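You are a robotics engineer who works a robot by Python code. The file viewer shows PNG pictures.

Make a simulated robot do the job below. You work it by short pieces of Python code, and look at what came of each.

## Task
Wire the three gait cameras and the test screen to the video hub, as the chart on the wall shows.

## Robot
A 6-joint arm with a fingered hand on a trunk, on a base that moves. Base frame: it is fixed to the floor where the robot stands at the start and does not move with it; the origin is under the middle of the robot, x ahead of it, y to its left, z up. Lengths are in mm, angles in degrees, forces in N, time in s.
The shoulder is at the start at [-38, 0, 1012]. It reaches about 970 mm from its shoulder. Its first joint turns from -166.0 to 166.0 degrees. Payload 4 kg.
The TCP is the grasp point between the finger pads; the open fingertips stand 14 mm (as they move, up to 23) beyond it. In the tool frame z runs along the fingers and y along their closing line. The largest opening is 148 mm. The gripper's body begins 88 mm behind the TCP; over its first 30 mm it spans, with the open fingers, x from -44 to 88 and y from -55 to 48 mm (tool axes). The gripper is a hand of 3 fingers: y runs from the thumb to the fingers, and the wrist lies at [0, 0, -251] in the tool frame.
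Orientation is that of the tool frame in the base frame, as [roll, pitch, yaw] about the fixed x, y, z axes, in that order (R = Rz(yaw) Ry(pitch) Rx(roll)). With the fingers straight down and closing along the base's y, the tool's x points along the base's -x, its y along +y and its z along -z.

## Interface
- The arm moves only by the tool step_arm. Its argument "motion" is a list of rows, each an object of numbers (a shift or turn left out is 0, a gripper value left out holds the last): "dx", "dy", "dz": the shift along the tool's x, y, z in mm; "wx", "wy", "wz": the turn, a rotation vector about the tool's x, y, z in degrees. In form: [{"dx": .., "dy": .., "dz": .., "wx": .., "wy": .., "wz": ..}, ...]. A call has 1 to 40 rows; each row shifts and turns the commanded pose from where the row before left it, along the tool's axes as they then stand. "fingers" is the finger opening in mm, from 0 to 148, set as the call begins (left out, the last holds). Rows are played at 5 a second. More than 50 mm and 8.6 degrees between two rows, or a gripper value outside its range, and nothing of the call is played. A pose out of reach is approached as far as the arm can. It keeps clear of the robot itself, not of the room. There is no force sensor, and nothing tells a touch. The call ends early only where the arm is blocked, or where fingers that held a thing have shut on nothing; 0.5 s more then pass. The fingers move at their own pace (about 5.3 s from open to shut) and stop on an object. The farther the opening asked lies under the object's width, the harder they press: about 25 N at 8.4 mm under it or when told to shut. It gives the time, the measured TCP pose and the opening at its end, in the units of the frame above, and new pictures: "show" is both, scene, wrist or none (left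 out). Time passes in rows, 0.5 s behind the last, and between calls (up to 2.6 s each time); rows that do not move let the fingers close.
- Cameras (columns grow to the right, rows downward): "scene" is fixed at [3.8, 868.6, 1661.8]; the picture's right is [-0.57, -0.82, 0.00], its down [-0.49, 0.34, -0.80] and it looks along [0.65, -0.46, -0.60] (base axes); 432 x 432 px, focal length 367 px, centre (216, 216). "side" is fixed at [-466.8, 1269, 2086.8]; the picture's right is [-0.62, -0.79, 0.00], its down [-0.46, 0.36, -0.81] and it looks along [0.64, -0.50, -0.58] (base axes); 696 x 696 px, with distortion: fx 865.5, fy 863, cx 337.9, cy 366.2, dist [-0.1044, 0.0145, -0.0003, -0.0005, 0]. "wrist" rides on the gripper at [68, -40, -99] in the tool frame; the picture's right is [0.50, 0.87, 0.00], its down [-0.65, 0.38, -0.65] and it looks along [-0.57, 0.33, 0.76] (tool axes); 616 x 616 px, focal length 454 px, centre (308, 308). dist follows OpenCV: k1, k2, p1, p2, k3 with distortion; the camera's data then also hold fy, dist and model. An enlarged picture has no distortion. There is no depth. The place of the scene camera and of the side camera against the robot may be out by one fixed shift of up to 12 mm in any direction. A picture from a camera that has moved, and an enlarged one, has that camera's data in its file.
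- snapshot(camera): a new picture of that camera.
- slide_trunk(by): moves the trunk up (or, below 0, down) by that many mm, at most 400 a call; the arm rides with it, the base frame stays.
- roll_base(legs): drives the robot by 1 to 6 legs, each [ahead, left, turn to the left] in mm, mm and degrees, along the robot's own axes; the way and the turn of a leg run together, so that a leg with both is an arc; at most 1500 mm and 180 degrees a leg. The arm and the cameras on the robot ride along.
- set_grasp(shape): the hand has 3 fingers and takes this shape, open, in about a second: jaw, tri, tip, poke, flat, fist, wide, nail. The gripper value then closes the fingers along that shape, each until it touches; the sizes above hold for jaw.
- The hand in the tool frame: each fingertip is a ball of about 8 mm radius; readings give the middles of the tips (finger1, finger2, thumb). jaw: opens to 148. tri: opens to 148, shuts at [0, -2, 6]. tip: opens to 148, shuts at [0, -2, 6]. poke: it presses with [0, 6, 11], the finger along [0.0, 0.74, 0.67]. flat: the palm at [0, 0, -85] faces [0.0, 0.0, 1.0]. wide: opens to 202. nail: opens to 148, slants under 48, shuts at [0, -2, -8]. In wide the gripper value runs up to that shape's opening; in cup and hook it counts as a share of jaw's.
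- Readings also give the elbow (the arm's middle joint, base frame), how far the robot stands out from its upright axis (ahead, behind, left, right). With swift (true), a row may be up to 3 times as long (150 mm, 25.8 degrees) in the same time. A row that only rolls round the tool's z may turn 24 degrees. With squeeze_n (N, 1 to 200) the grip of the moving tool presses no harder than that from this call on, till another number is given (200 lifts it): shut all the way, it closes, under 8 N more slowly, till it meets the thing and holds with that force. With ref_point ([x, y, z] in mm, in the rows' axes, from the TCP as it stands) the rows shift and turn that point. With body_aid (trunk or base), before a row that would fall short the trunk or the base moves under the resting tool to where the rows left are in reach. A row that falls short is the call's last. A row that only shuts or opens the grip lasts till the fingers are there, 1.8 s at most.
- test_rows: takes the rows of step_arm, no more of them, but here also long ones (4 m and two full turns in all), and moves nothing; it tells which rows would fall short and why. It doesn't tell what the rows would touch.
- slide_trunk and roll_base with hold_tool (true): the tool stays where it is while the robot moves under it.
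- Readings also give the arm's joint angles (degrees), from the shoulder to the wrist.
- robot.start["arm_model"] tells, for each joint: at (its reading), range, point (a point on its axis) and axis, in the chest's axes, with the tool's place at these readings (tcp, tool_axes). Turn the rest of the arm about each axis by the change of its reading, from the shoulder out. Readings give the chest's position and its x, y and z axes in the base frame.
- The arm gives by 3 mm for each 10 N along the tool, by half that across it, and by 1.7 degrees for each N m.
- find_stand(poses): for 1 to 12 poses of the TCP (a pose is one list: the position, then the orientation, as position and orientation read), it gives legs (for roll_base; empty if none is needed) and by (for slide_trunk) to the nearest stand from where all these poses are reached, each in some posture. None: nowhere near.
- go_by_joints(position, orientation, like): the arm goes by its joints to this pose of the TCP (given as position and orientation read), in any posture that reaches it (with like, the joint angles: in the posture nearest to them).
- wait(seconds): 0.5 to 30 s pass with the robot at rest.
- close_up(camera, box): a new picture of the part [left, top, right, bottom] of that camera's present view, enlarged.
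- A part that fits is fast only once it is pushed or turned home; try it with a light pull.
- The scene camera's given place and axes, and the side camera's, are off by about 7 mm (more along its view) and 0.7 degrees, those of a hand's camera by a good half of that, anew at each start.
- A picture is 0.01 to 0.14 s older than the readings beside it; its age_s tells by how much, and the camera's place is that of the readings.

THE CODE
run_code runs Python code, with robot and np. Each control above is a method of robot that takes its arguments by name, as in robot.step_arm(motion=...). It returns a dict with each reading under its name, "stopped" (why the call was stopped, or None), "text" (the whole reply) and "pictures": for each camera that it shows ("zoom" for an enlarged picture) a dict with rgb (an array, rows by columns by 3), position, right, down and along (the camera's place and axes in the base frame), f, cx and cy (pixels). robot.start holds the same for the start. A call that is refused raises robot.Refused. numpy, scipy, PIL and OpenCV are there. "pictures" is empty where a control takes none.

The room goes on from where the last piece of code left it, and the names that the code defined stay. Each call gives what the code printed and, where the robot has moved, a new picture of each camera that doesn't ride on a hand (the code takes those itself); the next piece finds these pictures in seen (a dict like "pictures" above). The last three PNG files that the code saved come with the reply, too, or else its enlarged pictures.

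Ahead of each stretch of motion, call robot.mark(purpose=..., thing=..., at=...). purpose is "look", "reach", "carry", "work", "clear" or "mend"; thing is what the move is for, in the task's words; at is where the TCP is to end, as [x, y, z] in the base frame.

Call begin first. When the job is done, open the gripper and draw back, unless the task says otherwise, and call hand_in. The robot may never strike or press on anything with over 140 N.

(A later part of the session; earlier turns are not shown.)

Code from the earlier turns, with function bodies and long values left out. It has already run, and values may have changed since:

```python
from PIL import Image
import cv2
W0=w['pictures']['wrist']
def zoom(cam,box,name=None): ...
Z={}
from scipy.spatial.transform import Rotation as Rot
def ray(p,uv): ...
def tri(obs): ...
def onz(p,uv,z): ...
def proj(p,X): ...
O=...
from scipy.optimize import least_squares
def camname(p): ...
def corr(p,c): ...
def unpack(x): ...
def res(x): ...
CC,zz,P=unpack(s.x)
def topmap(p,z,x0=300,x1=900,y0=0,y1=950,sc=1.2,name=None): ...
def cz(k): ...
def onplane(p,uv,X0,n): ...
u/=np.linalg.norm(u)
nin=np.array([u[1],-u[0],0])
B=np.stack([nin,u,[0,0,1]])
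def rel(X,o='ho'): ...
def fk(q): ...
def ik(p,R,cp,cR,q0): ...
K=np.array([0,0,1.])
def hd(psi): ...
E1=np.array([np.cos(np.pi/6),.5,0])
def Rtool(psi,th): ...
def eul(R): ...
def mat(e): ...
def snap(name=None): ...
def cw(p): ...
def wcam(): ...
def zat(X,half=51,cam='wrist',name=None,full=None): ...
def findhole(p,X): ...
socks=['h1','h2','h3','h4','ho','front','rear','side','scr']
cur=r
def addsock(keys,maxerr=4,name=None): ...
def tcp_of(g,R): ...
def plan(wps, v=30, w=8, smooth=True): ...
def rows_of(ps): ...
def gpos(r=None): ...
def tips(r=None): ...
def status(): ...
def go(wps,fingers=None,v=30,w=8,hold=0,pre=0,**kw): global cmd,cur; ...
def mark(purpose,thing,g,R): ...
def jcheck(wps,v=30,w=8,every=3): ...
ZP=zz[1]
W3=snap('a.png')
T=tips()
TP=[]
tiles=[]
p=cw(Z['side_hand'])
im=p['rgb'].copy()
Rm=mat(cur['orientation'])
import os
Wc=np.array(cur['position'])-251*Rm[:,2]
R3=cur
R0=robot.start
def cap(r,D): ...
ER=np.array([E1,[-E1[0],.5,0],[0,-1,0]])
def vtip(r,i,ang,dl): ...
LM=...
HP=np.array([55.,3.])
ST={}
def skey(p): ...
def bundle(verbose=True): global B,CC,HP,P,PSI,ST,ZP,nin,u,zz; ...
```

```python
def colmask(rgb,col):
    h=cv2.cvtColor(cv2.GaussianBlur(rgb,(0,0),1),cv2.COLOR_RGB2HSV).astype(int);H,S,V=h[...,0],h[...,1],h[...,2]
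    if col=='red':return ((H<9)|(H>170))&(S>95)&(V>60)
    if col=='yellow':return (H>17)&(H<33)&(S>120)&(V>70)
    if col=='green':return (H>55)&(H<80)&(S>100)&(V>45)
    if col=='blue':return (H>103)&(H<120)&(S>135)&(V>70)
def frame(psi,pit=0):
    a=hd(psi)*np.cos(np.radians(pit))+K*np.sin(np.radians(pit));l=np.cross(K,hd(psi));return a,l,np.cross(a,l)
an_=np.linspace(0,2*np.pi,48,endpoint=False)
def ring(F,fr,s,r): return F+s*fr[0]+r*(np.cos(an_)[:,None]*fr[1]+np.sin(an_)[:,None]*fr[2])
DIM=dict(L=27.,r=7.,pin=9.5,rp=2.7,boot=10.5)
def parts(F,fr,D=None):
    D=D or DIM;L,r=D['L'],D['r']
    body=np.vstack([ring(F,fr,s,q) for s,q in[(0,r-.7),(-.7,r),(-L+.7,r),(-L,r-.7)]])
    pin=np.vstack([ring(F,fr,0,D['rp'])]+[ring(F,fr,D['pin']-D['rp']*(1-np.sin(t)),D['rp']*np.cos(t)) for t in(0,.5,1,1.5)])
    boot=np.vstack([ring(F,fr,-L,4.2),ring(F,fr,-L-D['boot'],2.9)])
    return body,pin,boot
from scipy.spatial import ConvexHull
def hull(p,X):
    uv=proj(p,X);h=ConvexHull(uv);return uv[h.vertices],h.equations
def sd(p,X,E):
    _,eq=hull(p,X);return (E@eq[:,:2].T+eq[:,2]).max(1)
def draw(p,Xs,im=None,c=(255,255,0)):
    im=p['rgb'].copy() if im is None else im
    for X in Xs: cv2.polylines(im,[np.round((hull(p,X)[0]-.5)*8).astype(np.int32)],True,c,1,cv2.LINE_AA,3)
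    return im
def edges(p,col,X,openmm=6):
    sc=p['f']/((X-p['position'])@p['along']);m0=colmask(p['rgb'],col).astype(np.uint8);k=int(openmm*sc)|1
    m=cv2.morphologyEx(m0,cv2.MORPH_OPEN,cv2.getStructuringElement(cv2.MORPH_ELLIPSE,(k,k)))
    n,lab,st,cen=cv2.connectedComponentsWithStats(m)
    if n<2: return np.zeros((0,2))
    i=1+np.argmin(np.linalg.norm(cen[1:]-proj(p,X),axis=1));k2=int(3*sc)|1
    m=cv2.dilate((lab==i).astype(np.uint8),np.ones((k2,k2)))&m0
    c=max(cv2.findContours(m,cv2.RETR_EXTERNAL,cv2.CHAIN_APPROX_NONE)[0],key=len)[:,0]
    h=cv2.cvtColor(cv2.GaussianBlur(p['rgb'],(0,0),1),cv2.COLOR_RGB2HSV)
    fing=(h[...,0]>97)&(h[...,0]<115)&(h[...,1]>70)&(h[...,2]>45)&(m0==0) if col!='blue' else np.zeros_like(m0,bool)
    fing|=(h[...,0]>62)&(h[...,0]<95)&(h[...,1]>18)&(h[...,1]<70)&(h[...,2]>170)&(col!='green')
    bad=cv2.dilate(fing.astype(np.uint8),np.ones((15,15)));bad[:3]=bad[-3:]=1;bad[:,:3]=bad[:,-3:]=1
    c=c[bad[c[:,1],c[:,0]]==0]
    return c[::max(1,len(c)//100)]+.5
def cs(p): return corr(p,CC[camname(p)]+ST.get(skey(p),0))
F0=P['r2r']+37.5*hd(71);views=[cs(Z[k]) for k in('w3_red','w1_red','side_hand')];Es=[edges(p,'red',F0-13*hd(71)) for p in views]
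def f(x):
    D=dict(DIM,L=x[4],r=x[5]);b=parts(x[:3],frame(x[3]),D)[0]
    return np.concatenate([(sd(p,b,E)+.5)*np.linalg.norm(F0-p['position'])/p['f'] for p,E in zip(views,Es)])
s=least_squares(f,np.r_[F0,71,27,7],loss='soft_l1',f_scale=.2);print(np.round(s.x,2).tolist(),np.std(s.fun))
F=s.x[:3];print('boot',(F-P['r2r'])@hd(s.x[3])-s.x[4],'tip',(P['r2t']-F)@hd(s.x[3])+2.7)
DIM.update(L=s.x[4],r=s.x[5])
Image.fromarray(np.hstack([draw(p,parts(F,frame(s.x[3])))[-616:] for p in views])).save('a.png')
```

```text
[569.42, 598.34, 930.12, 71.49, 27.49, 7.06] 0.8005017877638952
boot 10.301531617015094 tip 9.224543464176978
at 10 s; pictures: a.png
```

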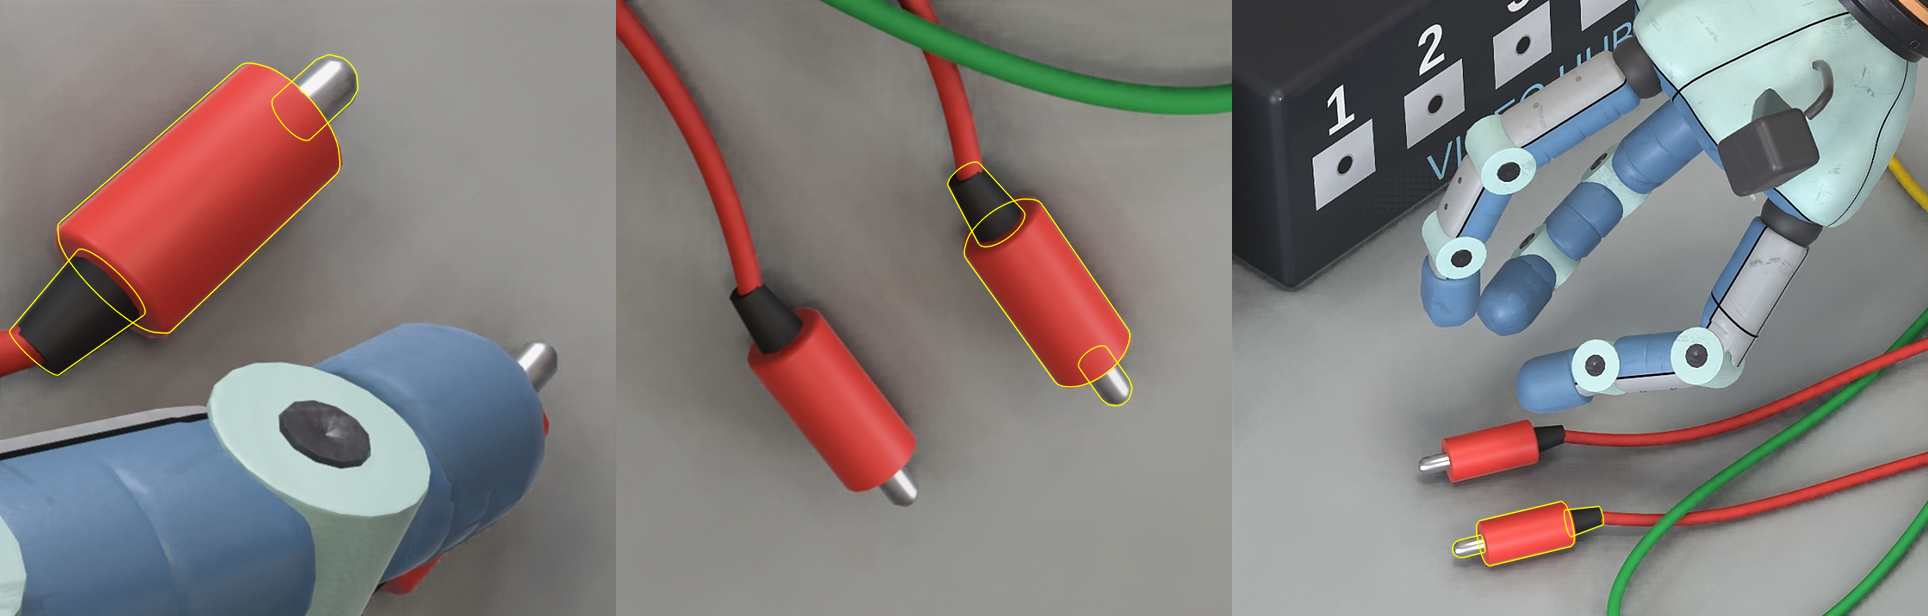

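```python
DIM.update(pin=9.3,boot=10.3);ZP=930.3;TH=55
F=P['r1r']+37.8*hd(71);F[2]=ZP
g=F-22.5*hd(71)+[0,0,3.0];R=Rtool(71,TH)
go([(g+[0,0,10],R),(g,R)],fingers=25,v=12)
def look(F,fr,name='a.png',cams=('wrist','side','scene'),extra=None,model=None):
    model=model or parts;out=[];ims=[]
    for c in cams:
        p=cs(zat(F-10*fr[0],half={'wrist':130,'side':30,'scene':22}[c],cam=c));out.append(p)
        im=draw(p,model(F,fr))
        for t in tips():cv2.circle(im,tuple(int(v) for v in proj(p,t)),int(8*p['f']/((t-p['position'])@p['along'])),(0,255,255),1)
        if extra is not None:cv2.drawMarker(im,tuple(int(v) for v in proj(p,extra)),(255,0,255))
        ims.append(cv2.resize(im,(616,616)))
    if name:Image.fromarray(np.hstack(ims)).save(name)
    return out
V=look(F,frame(71));print(tips())
```

```text
t 11.8 stopped None G [599.4 565.1 932.8] pos-cmd [ 0.1  0.7 -0.5] rot-cmd [0.1 0.3 0.1]
   gap 24.3 tips [[16.8, 9.4, 5.5], [-17.1, 10.4, 6.0], [0.1, -19.6, 5.9]] q [14.6, 14.4, 0.0, 89.4, 65.7, 64.4, -45.7]
[[604.4 580.2 955.7]
 [616.  559.2 931.7]
 [583.2 570.2 931.9]]
at 12 s; pictures: scene, side, a.png
```

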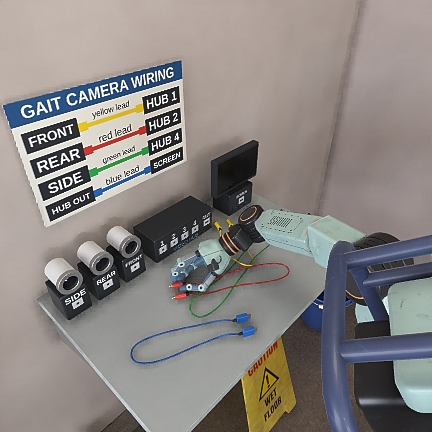

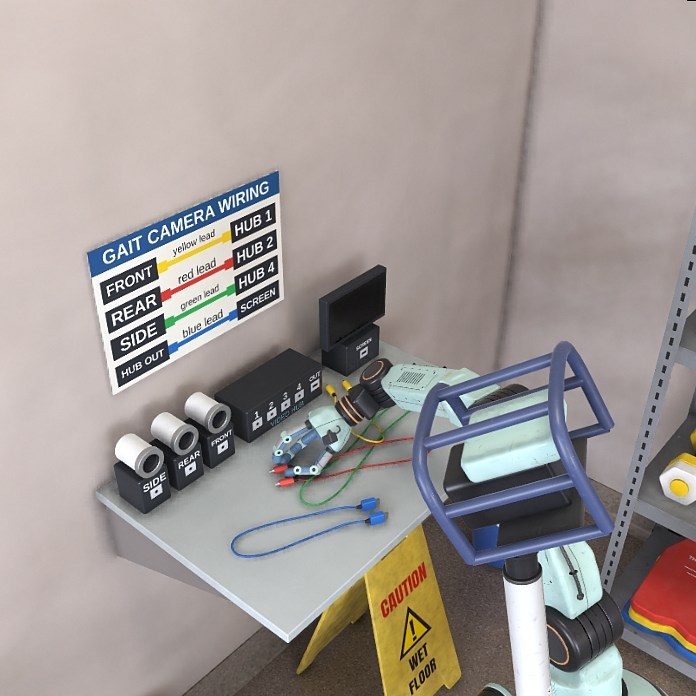

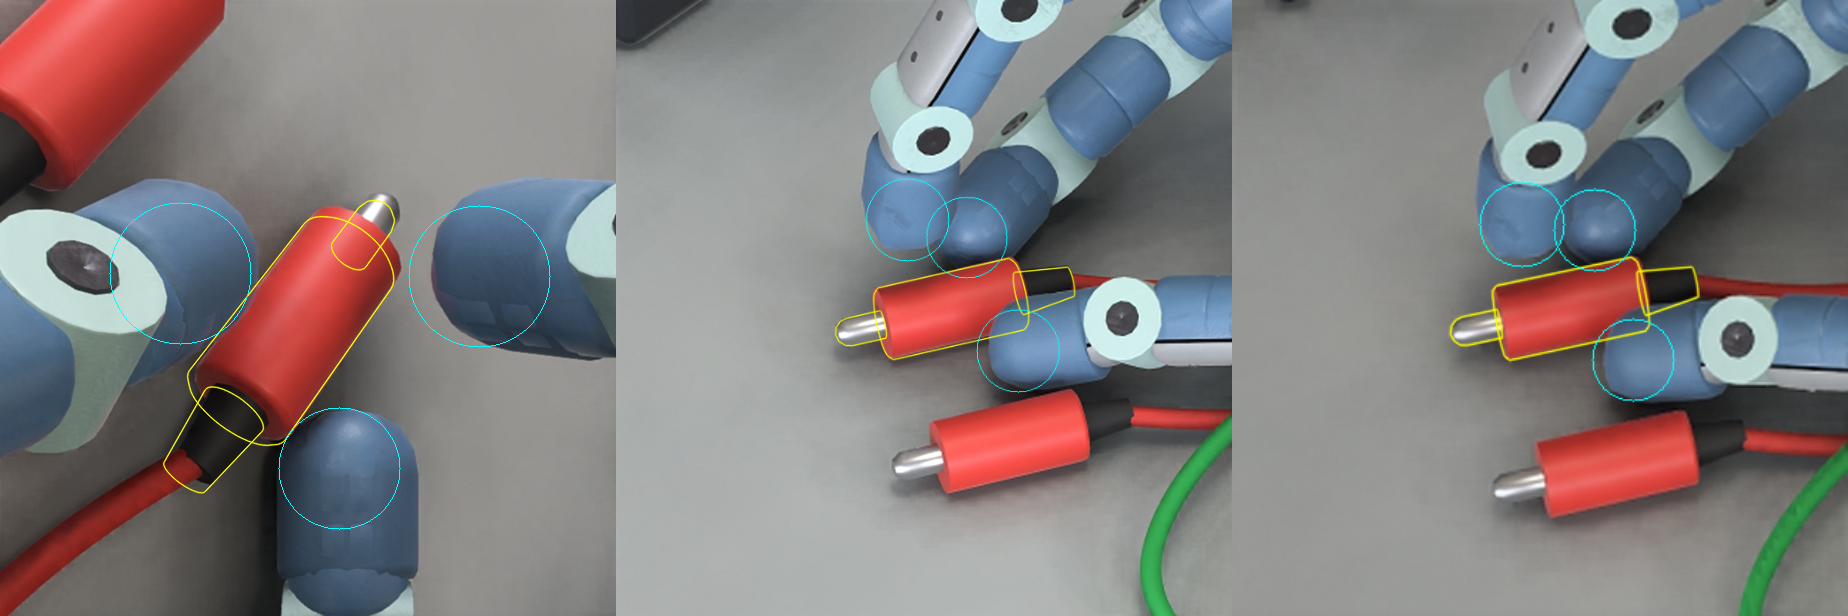

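```python
g=g+[0,0,-1.0]+0.3*hd(71)
go([(g,R)],fingers=10,hold=3)
V=look(F,frame(71));print(tips())
```

```text
t 13.0 stopped None G [598.5 565.2 931.8] pos-cmd [-0.9  0.5 -0.5] rot-cmd [-0.   0.3  0.1]
   gap 13.2 tips [[4.7, 3.2, 1.1], [-8.8, 8.1, 4.4], [0.2, -11.7, 5.5]] q [14.5, 14.3, 0.0, 89.6, 65.8, 64.2, -45.9]
[[600.5 569.3 946.1]
 [610.  563.3 936.6]
 [589.4 570.  934.3]]
at 13 s; pictures: scene, side, a.png
```

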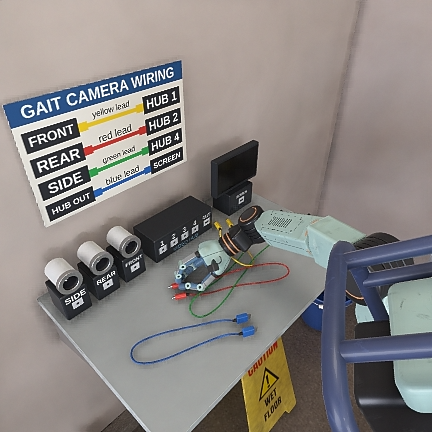

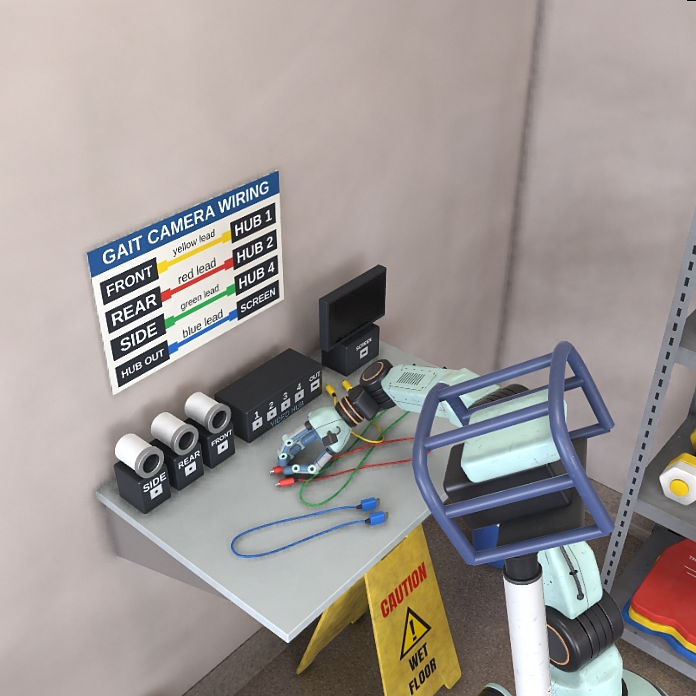

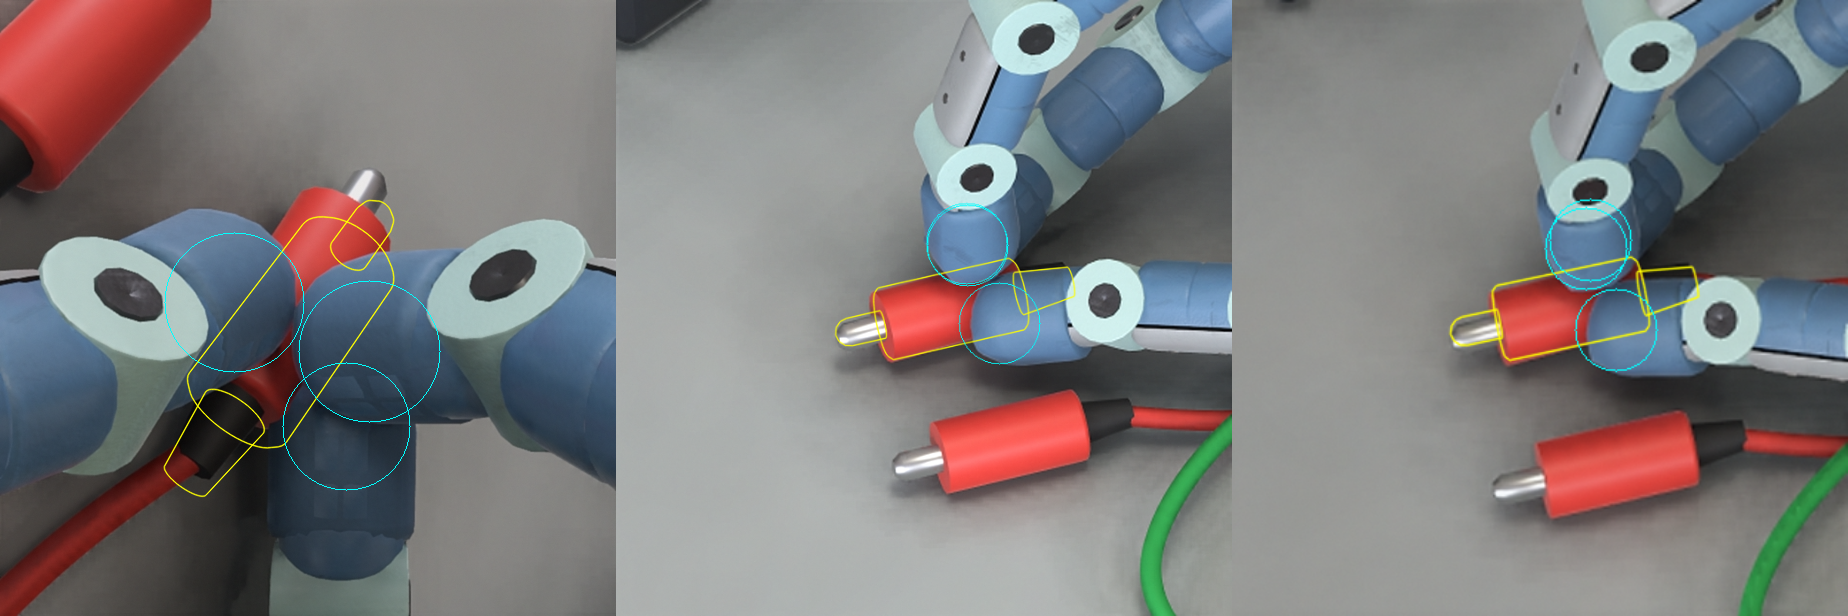

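```python
def fitplug(views,col,F0,psi,pit=0,name='b.png',wts=None,prior=None,pins=None):
    Es=[edges(p,col,F0-6*frame(psi,pit)[0],openmm=5) for p in views]
    wts=wts or [1 if camname(p)=='wrist' and p['position'][2]<1500 else .5 for p in views]
    def f(x,Es):
        fr=frame(x[3],x[4]);b=parts(x[:3],fr)[0]
        r=[w*(sd(p,b,E)+.5)*np.linalg.norm(F0-p['position'])/p['f'] for p,E,w in zip(views,Es,wts) if len(E)]
        for i,uv,s_ in (pins or []):
            p=views[i];r.append(3*wts[i]*(proj(p,x[:3]+s_*fr[0])-uv)*np.linalg.norm(F0-p['position'])/p['f'])
        r.append((x-np.r_[F0,psi,pit])*[.02,.02,.02,.01,.01])
        return np.concatenate(r)
    x=np.r_[F0,psi,pit]
    for fs,lim in((1,2),(.3,.7),(.15,.5)):
        x=least_squares(f,x,args=(Es,),loss='cauchy',f_scale=fs).x
        b=parts(x[:3],frame(x[3],x[4]))[0]
        Es=[E[sd(p,b,E)*np.linalg.norm(F0-p['position'])/p['f']>-lim] if len(E) else E for p,E in zip(views,Es)]
    ims=[]
    for p,E in zip(views,Es):
        im=draw(p,parts(x[:3],frame(x[3],x[4])),c=(255,255,0) if col!='yellow' else (255,0,255))
        for e in E:cv2.circle(im,(int(e[0]),int(e[1])),1,(255,255,255),-1)
        ims.append(cv2.resize(im,(616,616)))
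    if name:Image.fromarray(np.hstack(ims)).save(name)
    print('plug F',x[:3],'psi,pit',x[3:],'n',[len(E) for E in Es])
    return x
x=fitplug(V,'red',F+[0,0,2],71)
R2=Rtool(PSI,TH);mark('carry','red lead plug to HUB 2',P['h2']-23*nin,R2)
go([(g+[0,0,15],R)],v=8)
V=look(x[:3]+[0,0,15],frame(*x[3:]),name=None);x=fitplug(V,'red',x[:3]+[0,0,15],x[3],x[4],name='c.png');print(tips())
```

```text
plug F [601.  587.7 935.3] psi,pit [87.8 12.3] n [117, 103, 108]
t 13.9 stopped None G [598.5 565.9 947.1] pos-cmd [-0.9  1.2 -0.2] rot-cmd [-0.   0.3  0.1]
   gap 9.5 tips [[10.1, 6.1, 5.4], [-11.2, 5.4, 6.4], [0.5, -12.2, 5.8]] q [14.6, 13.5, 0.0, 88.3, 64.9, 65.2, -43.9]
plug F [572.8 597.2 961.3] psi,pit [267.3 137.2] n [101, 79, 50]
[[602.6 576.7 963.9]
 [608.8 564.  947.9]
 [588.9 571.1 949.5]]
at 14 s; pictures: scene, side, b.png, c.png
```

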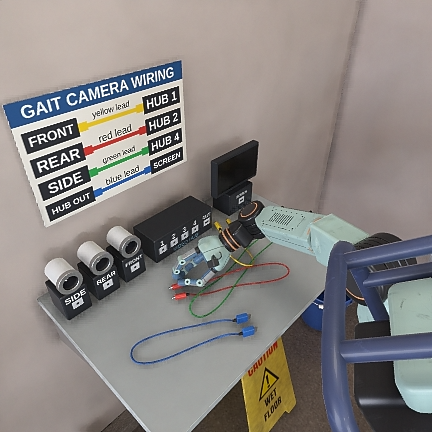

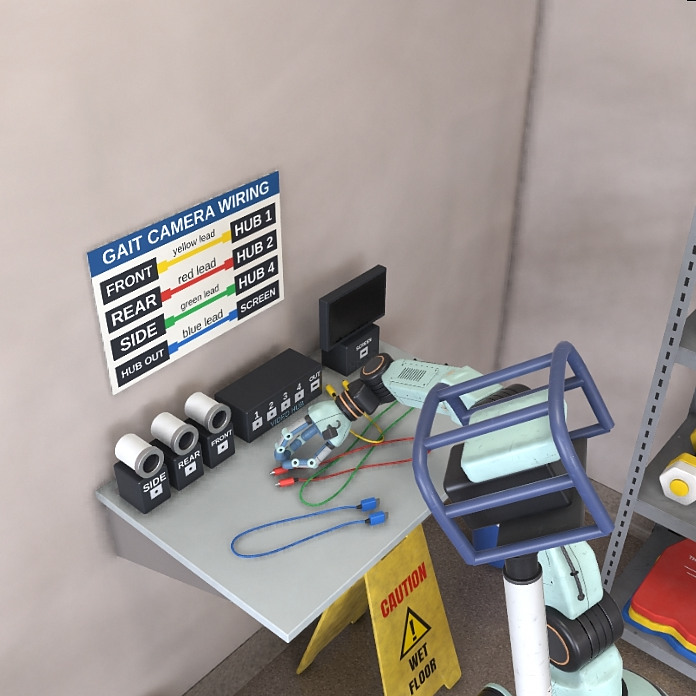

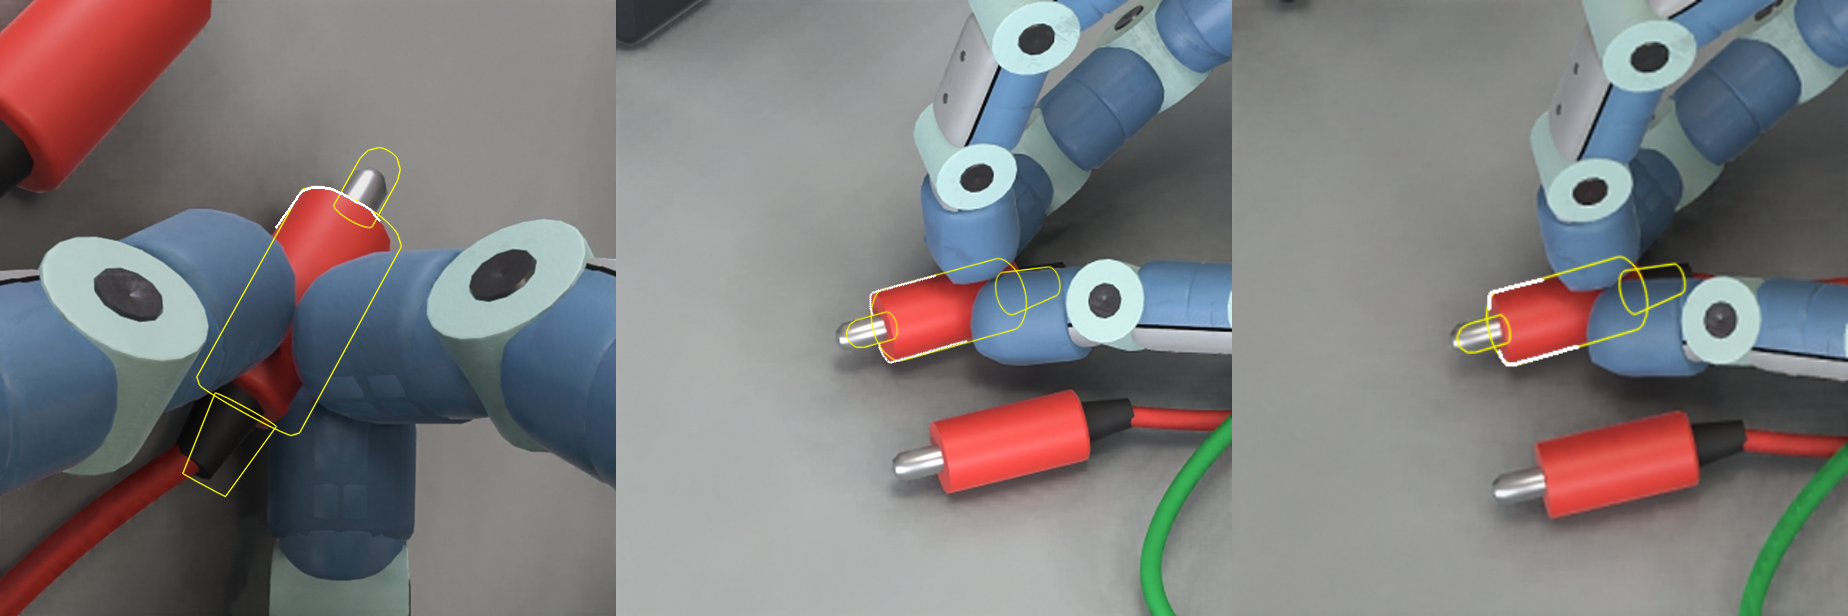

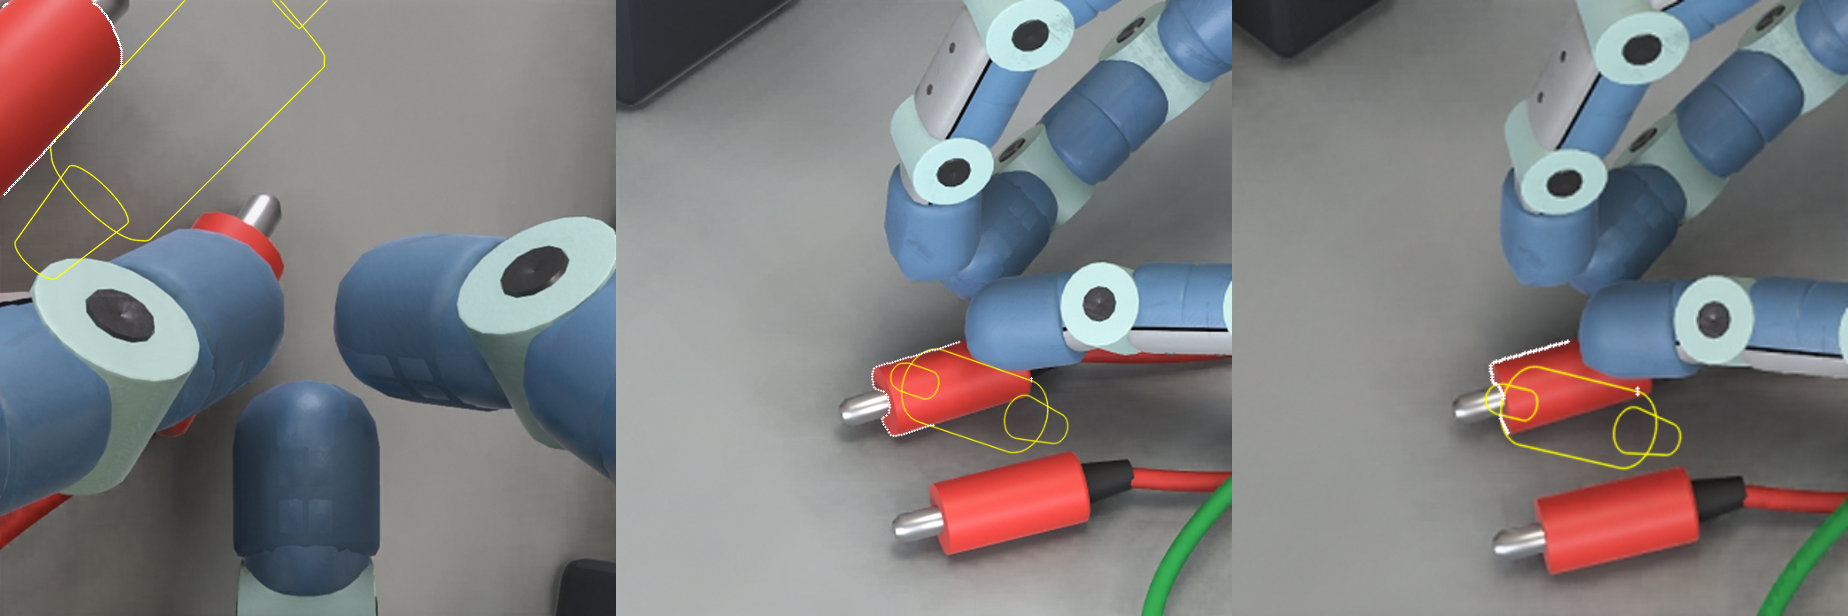

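```python
def fitplug(views,col,F0,psi,pit=0,name='b.png',wts=None,pw=(.05,.05,.05,.02,.02),pins=None,Es=None):
    Es=Es or [edges(p,col,F0-4*frame(psi,pit)[0],openmm=5) for p in views]
    b=parts(F0,frame(psi,pit))[0]
    Es=[E[np.abs(sd(p,b,E))*np.linalg.norm(F0-p['position'])/p['f']<9] if len(E) else E for p,E in zip(views,Es)]
    wts=wts or [1 if p['position'][2]<1500 else .5 for p in views]
    def f(x,Es):
        fr=frame(x[3],x[4]);b=parts(x[:3],fr)[0]
        r=[w*(sd(p,b,E)+.5)*np.linalg.norm(F0-p['position'])/p['f'] for p,E,w in zip(views,Es,wts) if len(E)]
        for i,uv,s_ in (pins or []):
            p=views[i];r+=[wts[i]*(proj(p,x[:3]+s_*fr[0])-uv)*np.linalg.norm(F0-p['position'])/p['f']]*15
        r+=[(x-np.r_[F0,psi,pit])*np.array(pw)/5]*25
        return np.concatenate(r)
    x=np.r_[F0,psi,pit]
    for fs,lim in((1,2),(.3,.7),(.15,.5)):
        x=least_squares(f,x,args=(Es,),loss='cauchy',f_scale=fs).x
        b=parts(x[:3],frame(x[3],x[4]))[0]
        Es=[E[sd(p,b,E)*np.linalg.norm(F0-p['position'])/p['f']>-lim] if len(E) else E for p,E in zip(views,Es)]
    ims=[]
    for p,E in zip(views,Es):
        im=draw(p,parts(x[:3],frame(x[3],x[4])),c=(255,255,0) if col!='yellow' else (255,0,255))
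        for e in E:cv2.circle(im,(int(e[0]),int(e[1])),1,(255,255,255),-1)
        ims.append(cv2.resize(im,(616,616)))
    if name:Image.fromarray(np.hstack(ims)).save(name)
    print('plug F',x[:3],'psi,pit',x[3:],'n',[len(E) for E in Es])
    return x
FLAT=(.05,.05,5,.02,3)
x=fitplug(V,'red',F+[-5,2,0],71,pw=FLAT,name='a.png',pins=[(0,(263,212),6.6)])
x_=fitplug(V,'red',F+[-5,2,0],71,pw=(.05,.05,.05,.02,3),name='b.png',pins=[(0,(263,212),6.6)])
print(sorted(os.listdir('pics'))[-30:])
```

```text
plug F [601.9 588.3 930.3] psi,pit [79. -0.] n [0, 92, 83]
plug F [601.7 588.4 931.2] psi,pit [76.8 -0. ] n [0, 107, 87]
['079_zoom.json', '079_zoom.png', '080_scene.json', '080_scene.png', '080_side.json', '080_side.png', '082_wrist.json', '082_wrist.png', '083_zoom.json', '083_zoom.png', '084_zoom.json', '084_zoom.png', '085_zoom.json', '085_zoom.png', '086_scene.json', '086_scene.png', '086_side.json', '086_side.png', '088_wrist.json', '088_wrist.png', '089_zoom.json', '089_zoom.png', '090_zoom.json', '090_zoom.png', '091_zoom.json', '091_zoom.png', '092_scene.json', '092_scene.png', '092_side.json', '092_side.png']
at 14 s; pictures: a.png, b.png
```

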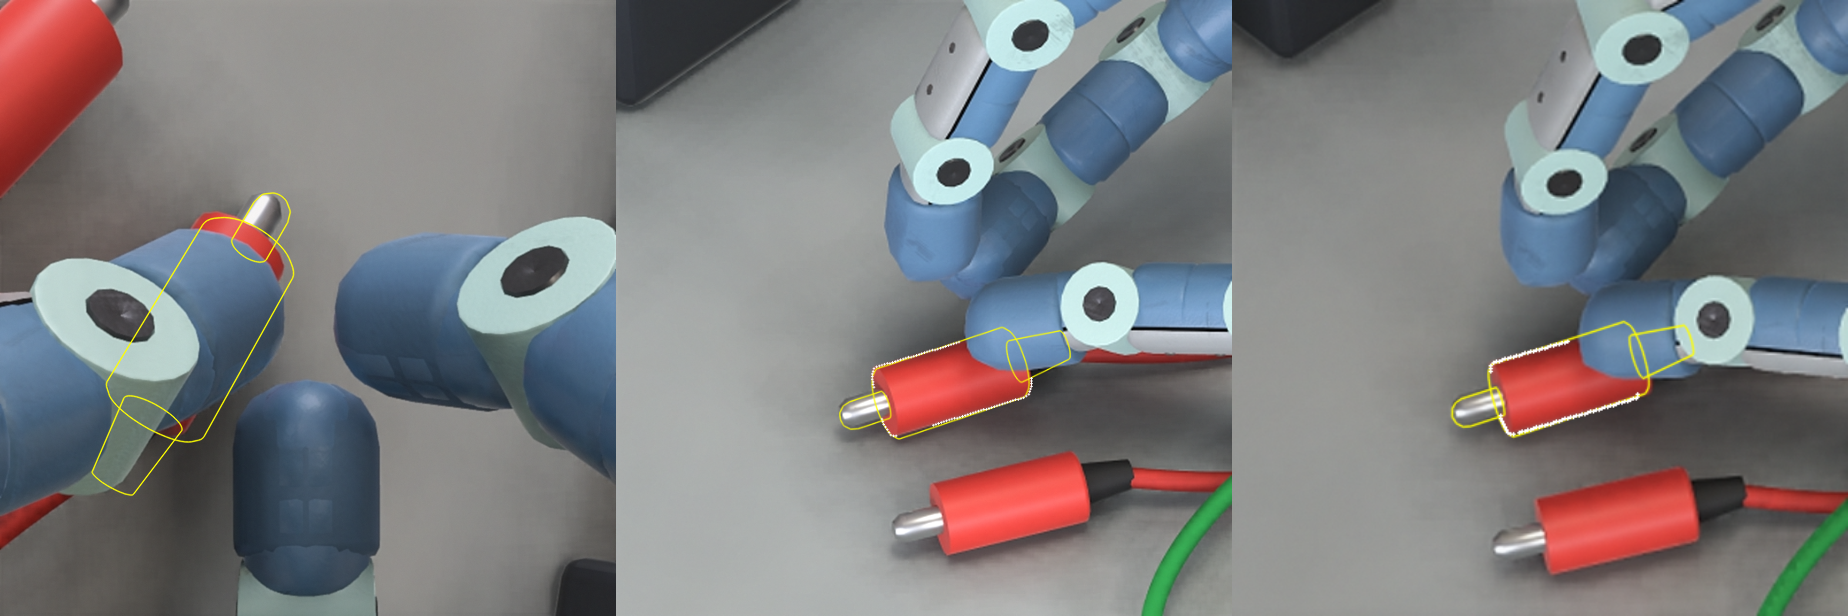

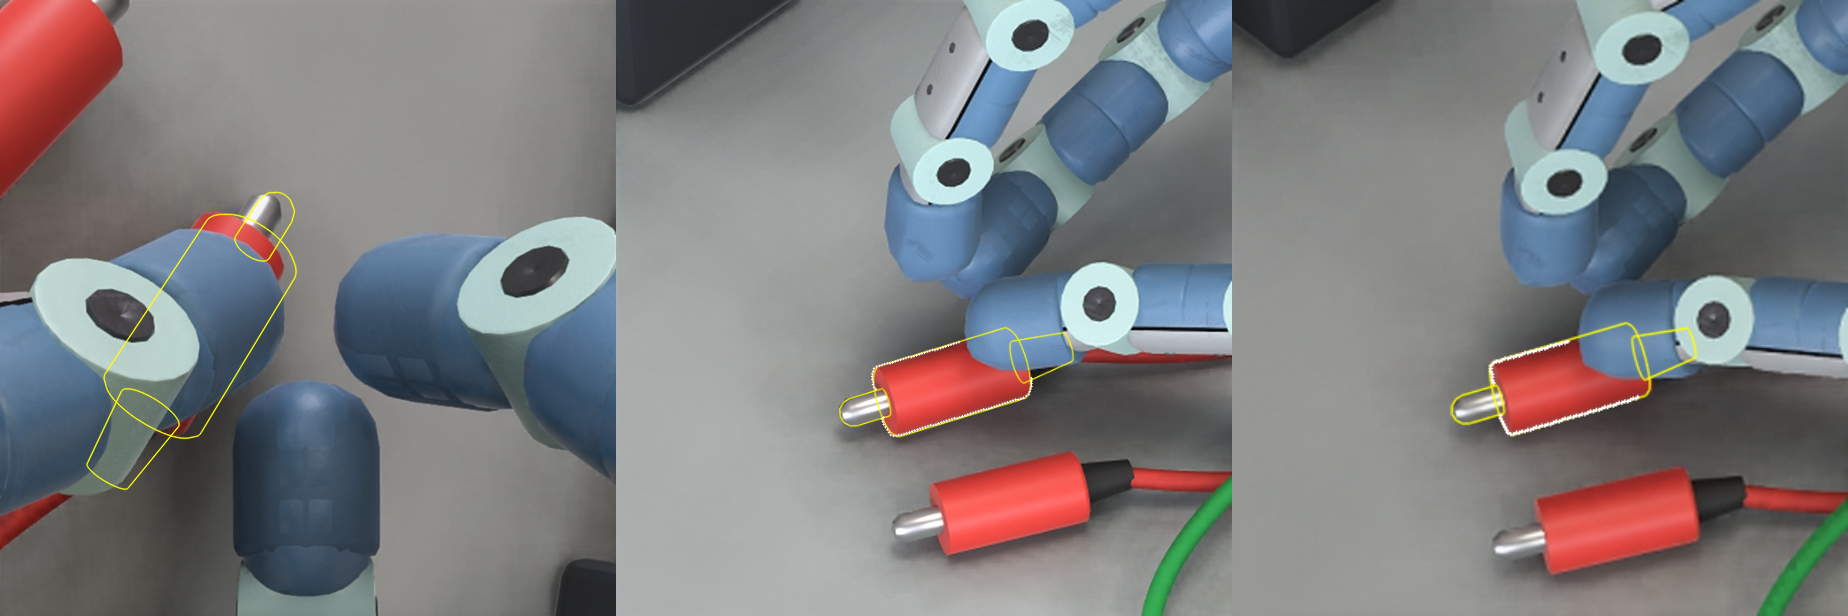

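```python
F=np.array([601.8,588.3,ZP]);psi=77.5;TH=56
R=Rtool(psi,TH);g=F-21*hd(psi)+[0,0,-1.3]
mark('mend','red lead plug',g,R)
go([(g+[0,0,14],R),(g,R)],fingers=26,v=5,w=4)
V=look(F,frame(psi));print(tips())
```

```text
t 15.6 stopped None G [596.3 568.5 929.9] pos-cmd [-1.   0.6  0.9] rot-cmd [ 0.1 -0.2 -0.3]
   gap 26.4 tips [[18.3, 10.5, 5.8], [-17.2, 10.1, 5.6], [0.2, -19.6, 4.9]] q [15.0, 17.4, 0.0, 85.7, 65.0, 70.1, -48.9]
[[599.9 584.8 954.5]
 [613.1 564.  929. ]
 [579.4 571.1 929.4]]
at 16 s; pictures: scene, side, a.png
```

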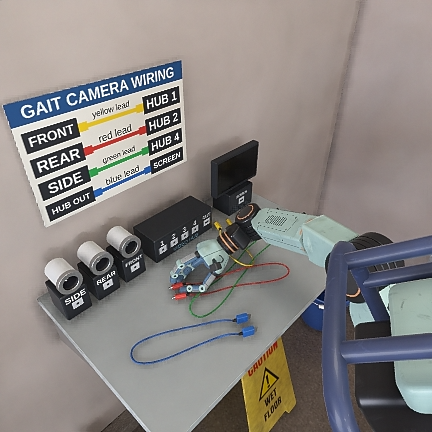

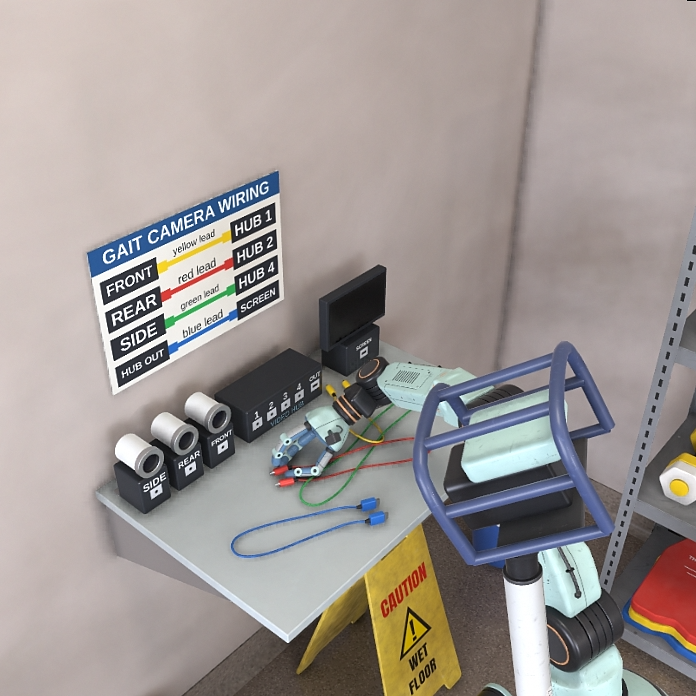

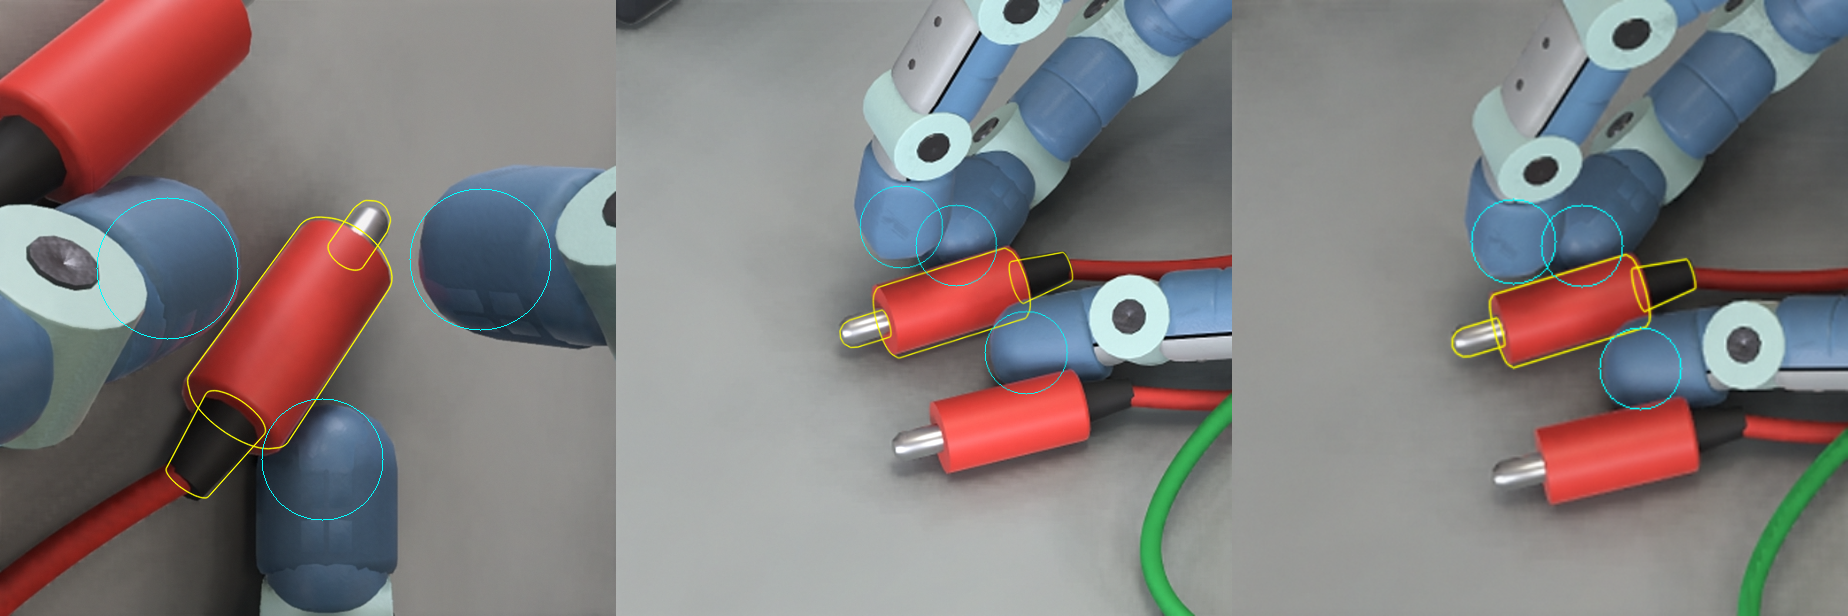

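```python
go([(g+[0,0,-.7],R)],fingers=10,hold=4,squeeze_n=6)
V=look(F,frame(psi));print(tips())
```

```text
t 17.3 stopped None G [596.5 569.3 928.1] pos-cmd [-0.8  1.5 -0.2] rot-cmd [-0.  -0.1 -0.1]
   gap 15.5 tips [[9.8, 5.0, 2.8], [-13.1, 7.8, 6.2], [0.2, -14.7, 4.7]] q [14.9, 17.4, 0.0, 85.8, 65.0, 69.9, -49.0]
[[597.8 577.9 945.9]
 [609.7 567.5 928.8]
 [584.  572.2 929.8]]
at 17 s; pictures: scene, side, a.png
```

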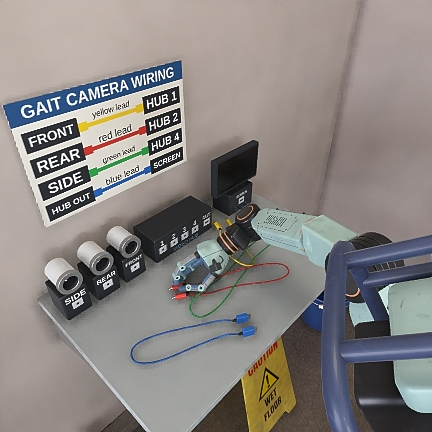

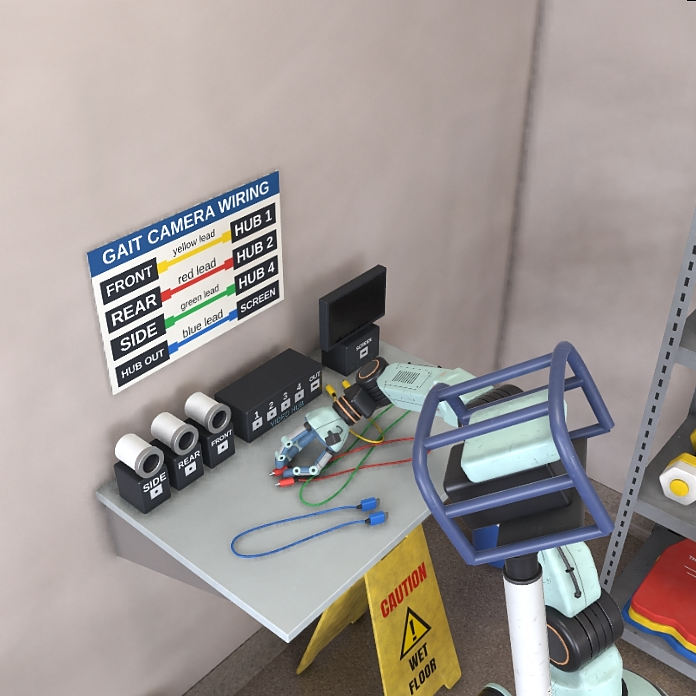

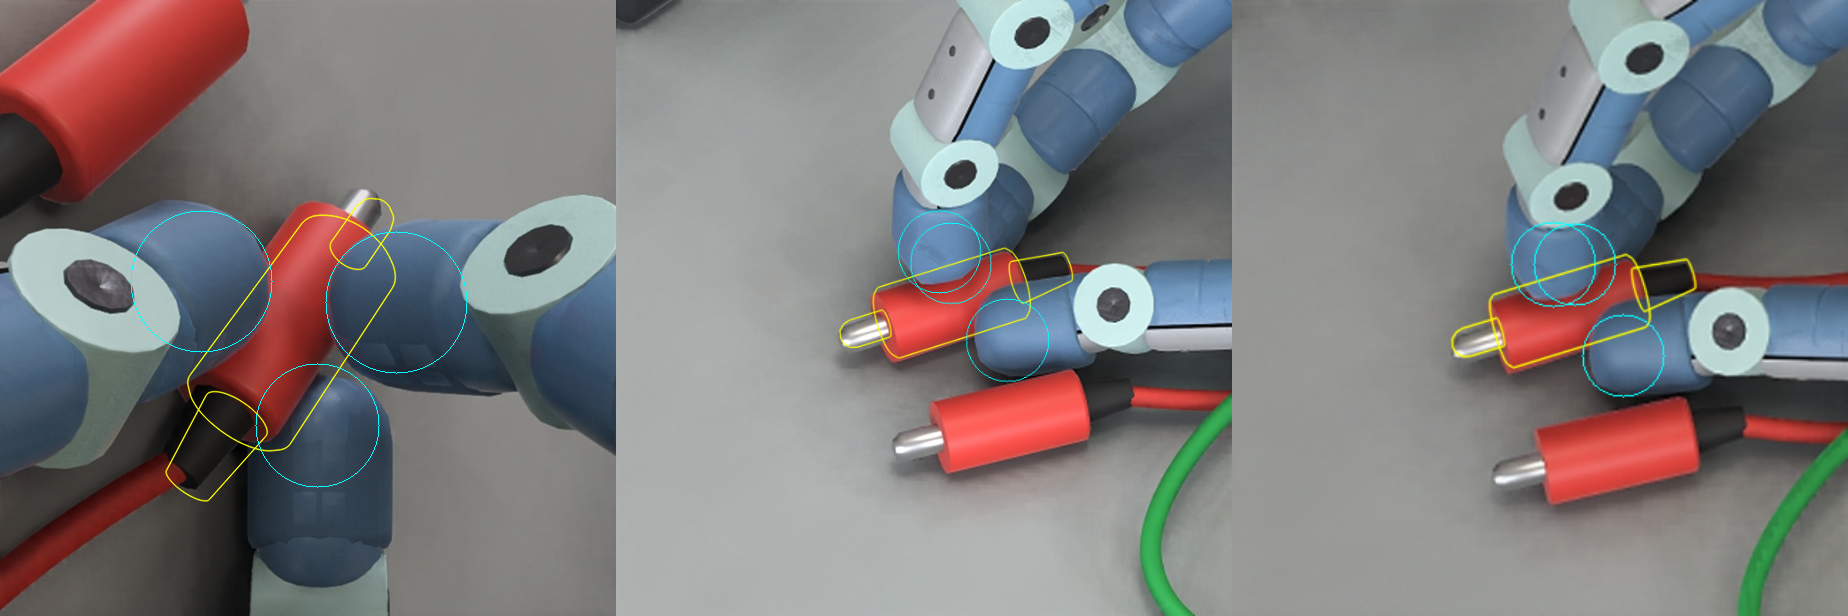

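```python
mark('carry','red lead plug to HUB 2',P['h2']-21*nin,Rtool(PSI,TH))
go([(g+[0,0,15],R)],v=8)
V=look(F+[0,0,16],frame(psi));x=fitplug(V,'red',F+[0,0,16],psi,0,name='c.png');print(tips())
```

```text
t 18.2 stopped None G [596.9 570.  943.4] pos-cmd [-0.4  2.2 -0.6] rot-cmd [-0.  -0.1 -0.1]
   gap 15.6 tips [[9.8, 5.0, 2.8], [-13.1, 7.8, 6.2], [0.2, -14.7, 4.7]] q [15.0, 16.6, 0.0, 84.4, 64.3, 70.9, -47.0]
plug F [600.2 589.1 945.3] psi,pit [ 63.4 -15.6] n [82, 108, 113]
[[598.2 578.6 961.2]
 [610.1 568.2 944.1]
 [584.4 572.9 945.1]]
at 18 s; pictures: scene, side, a.png, c.png
```

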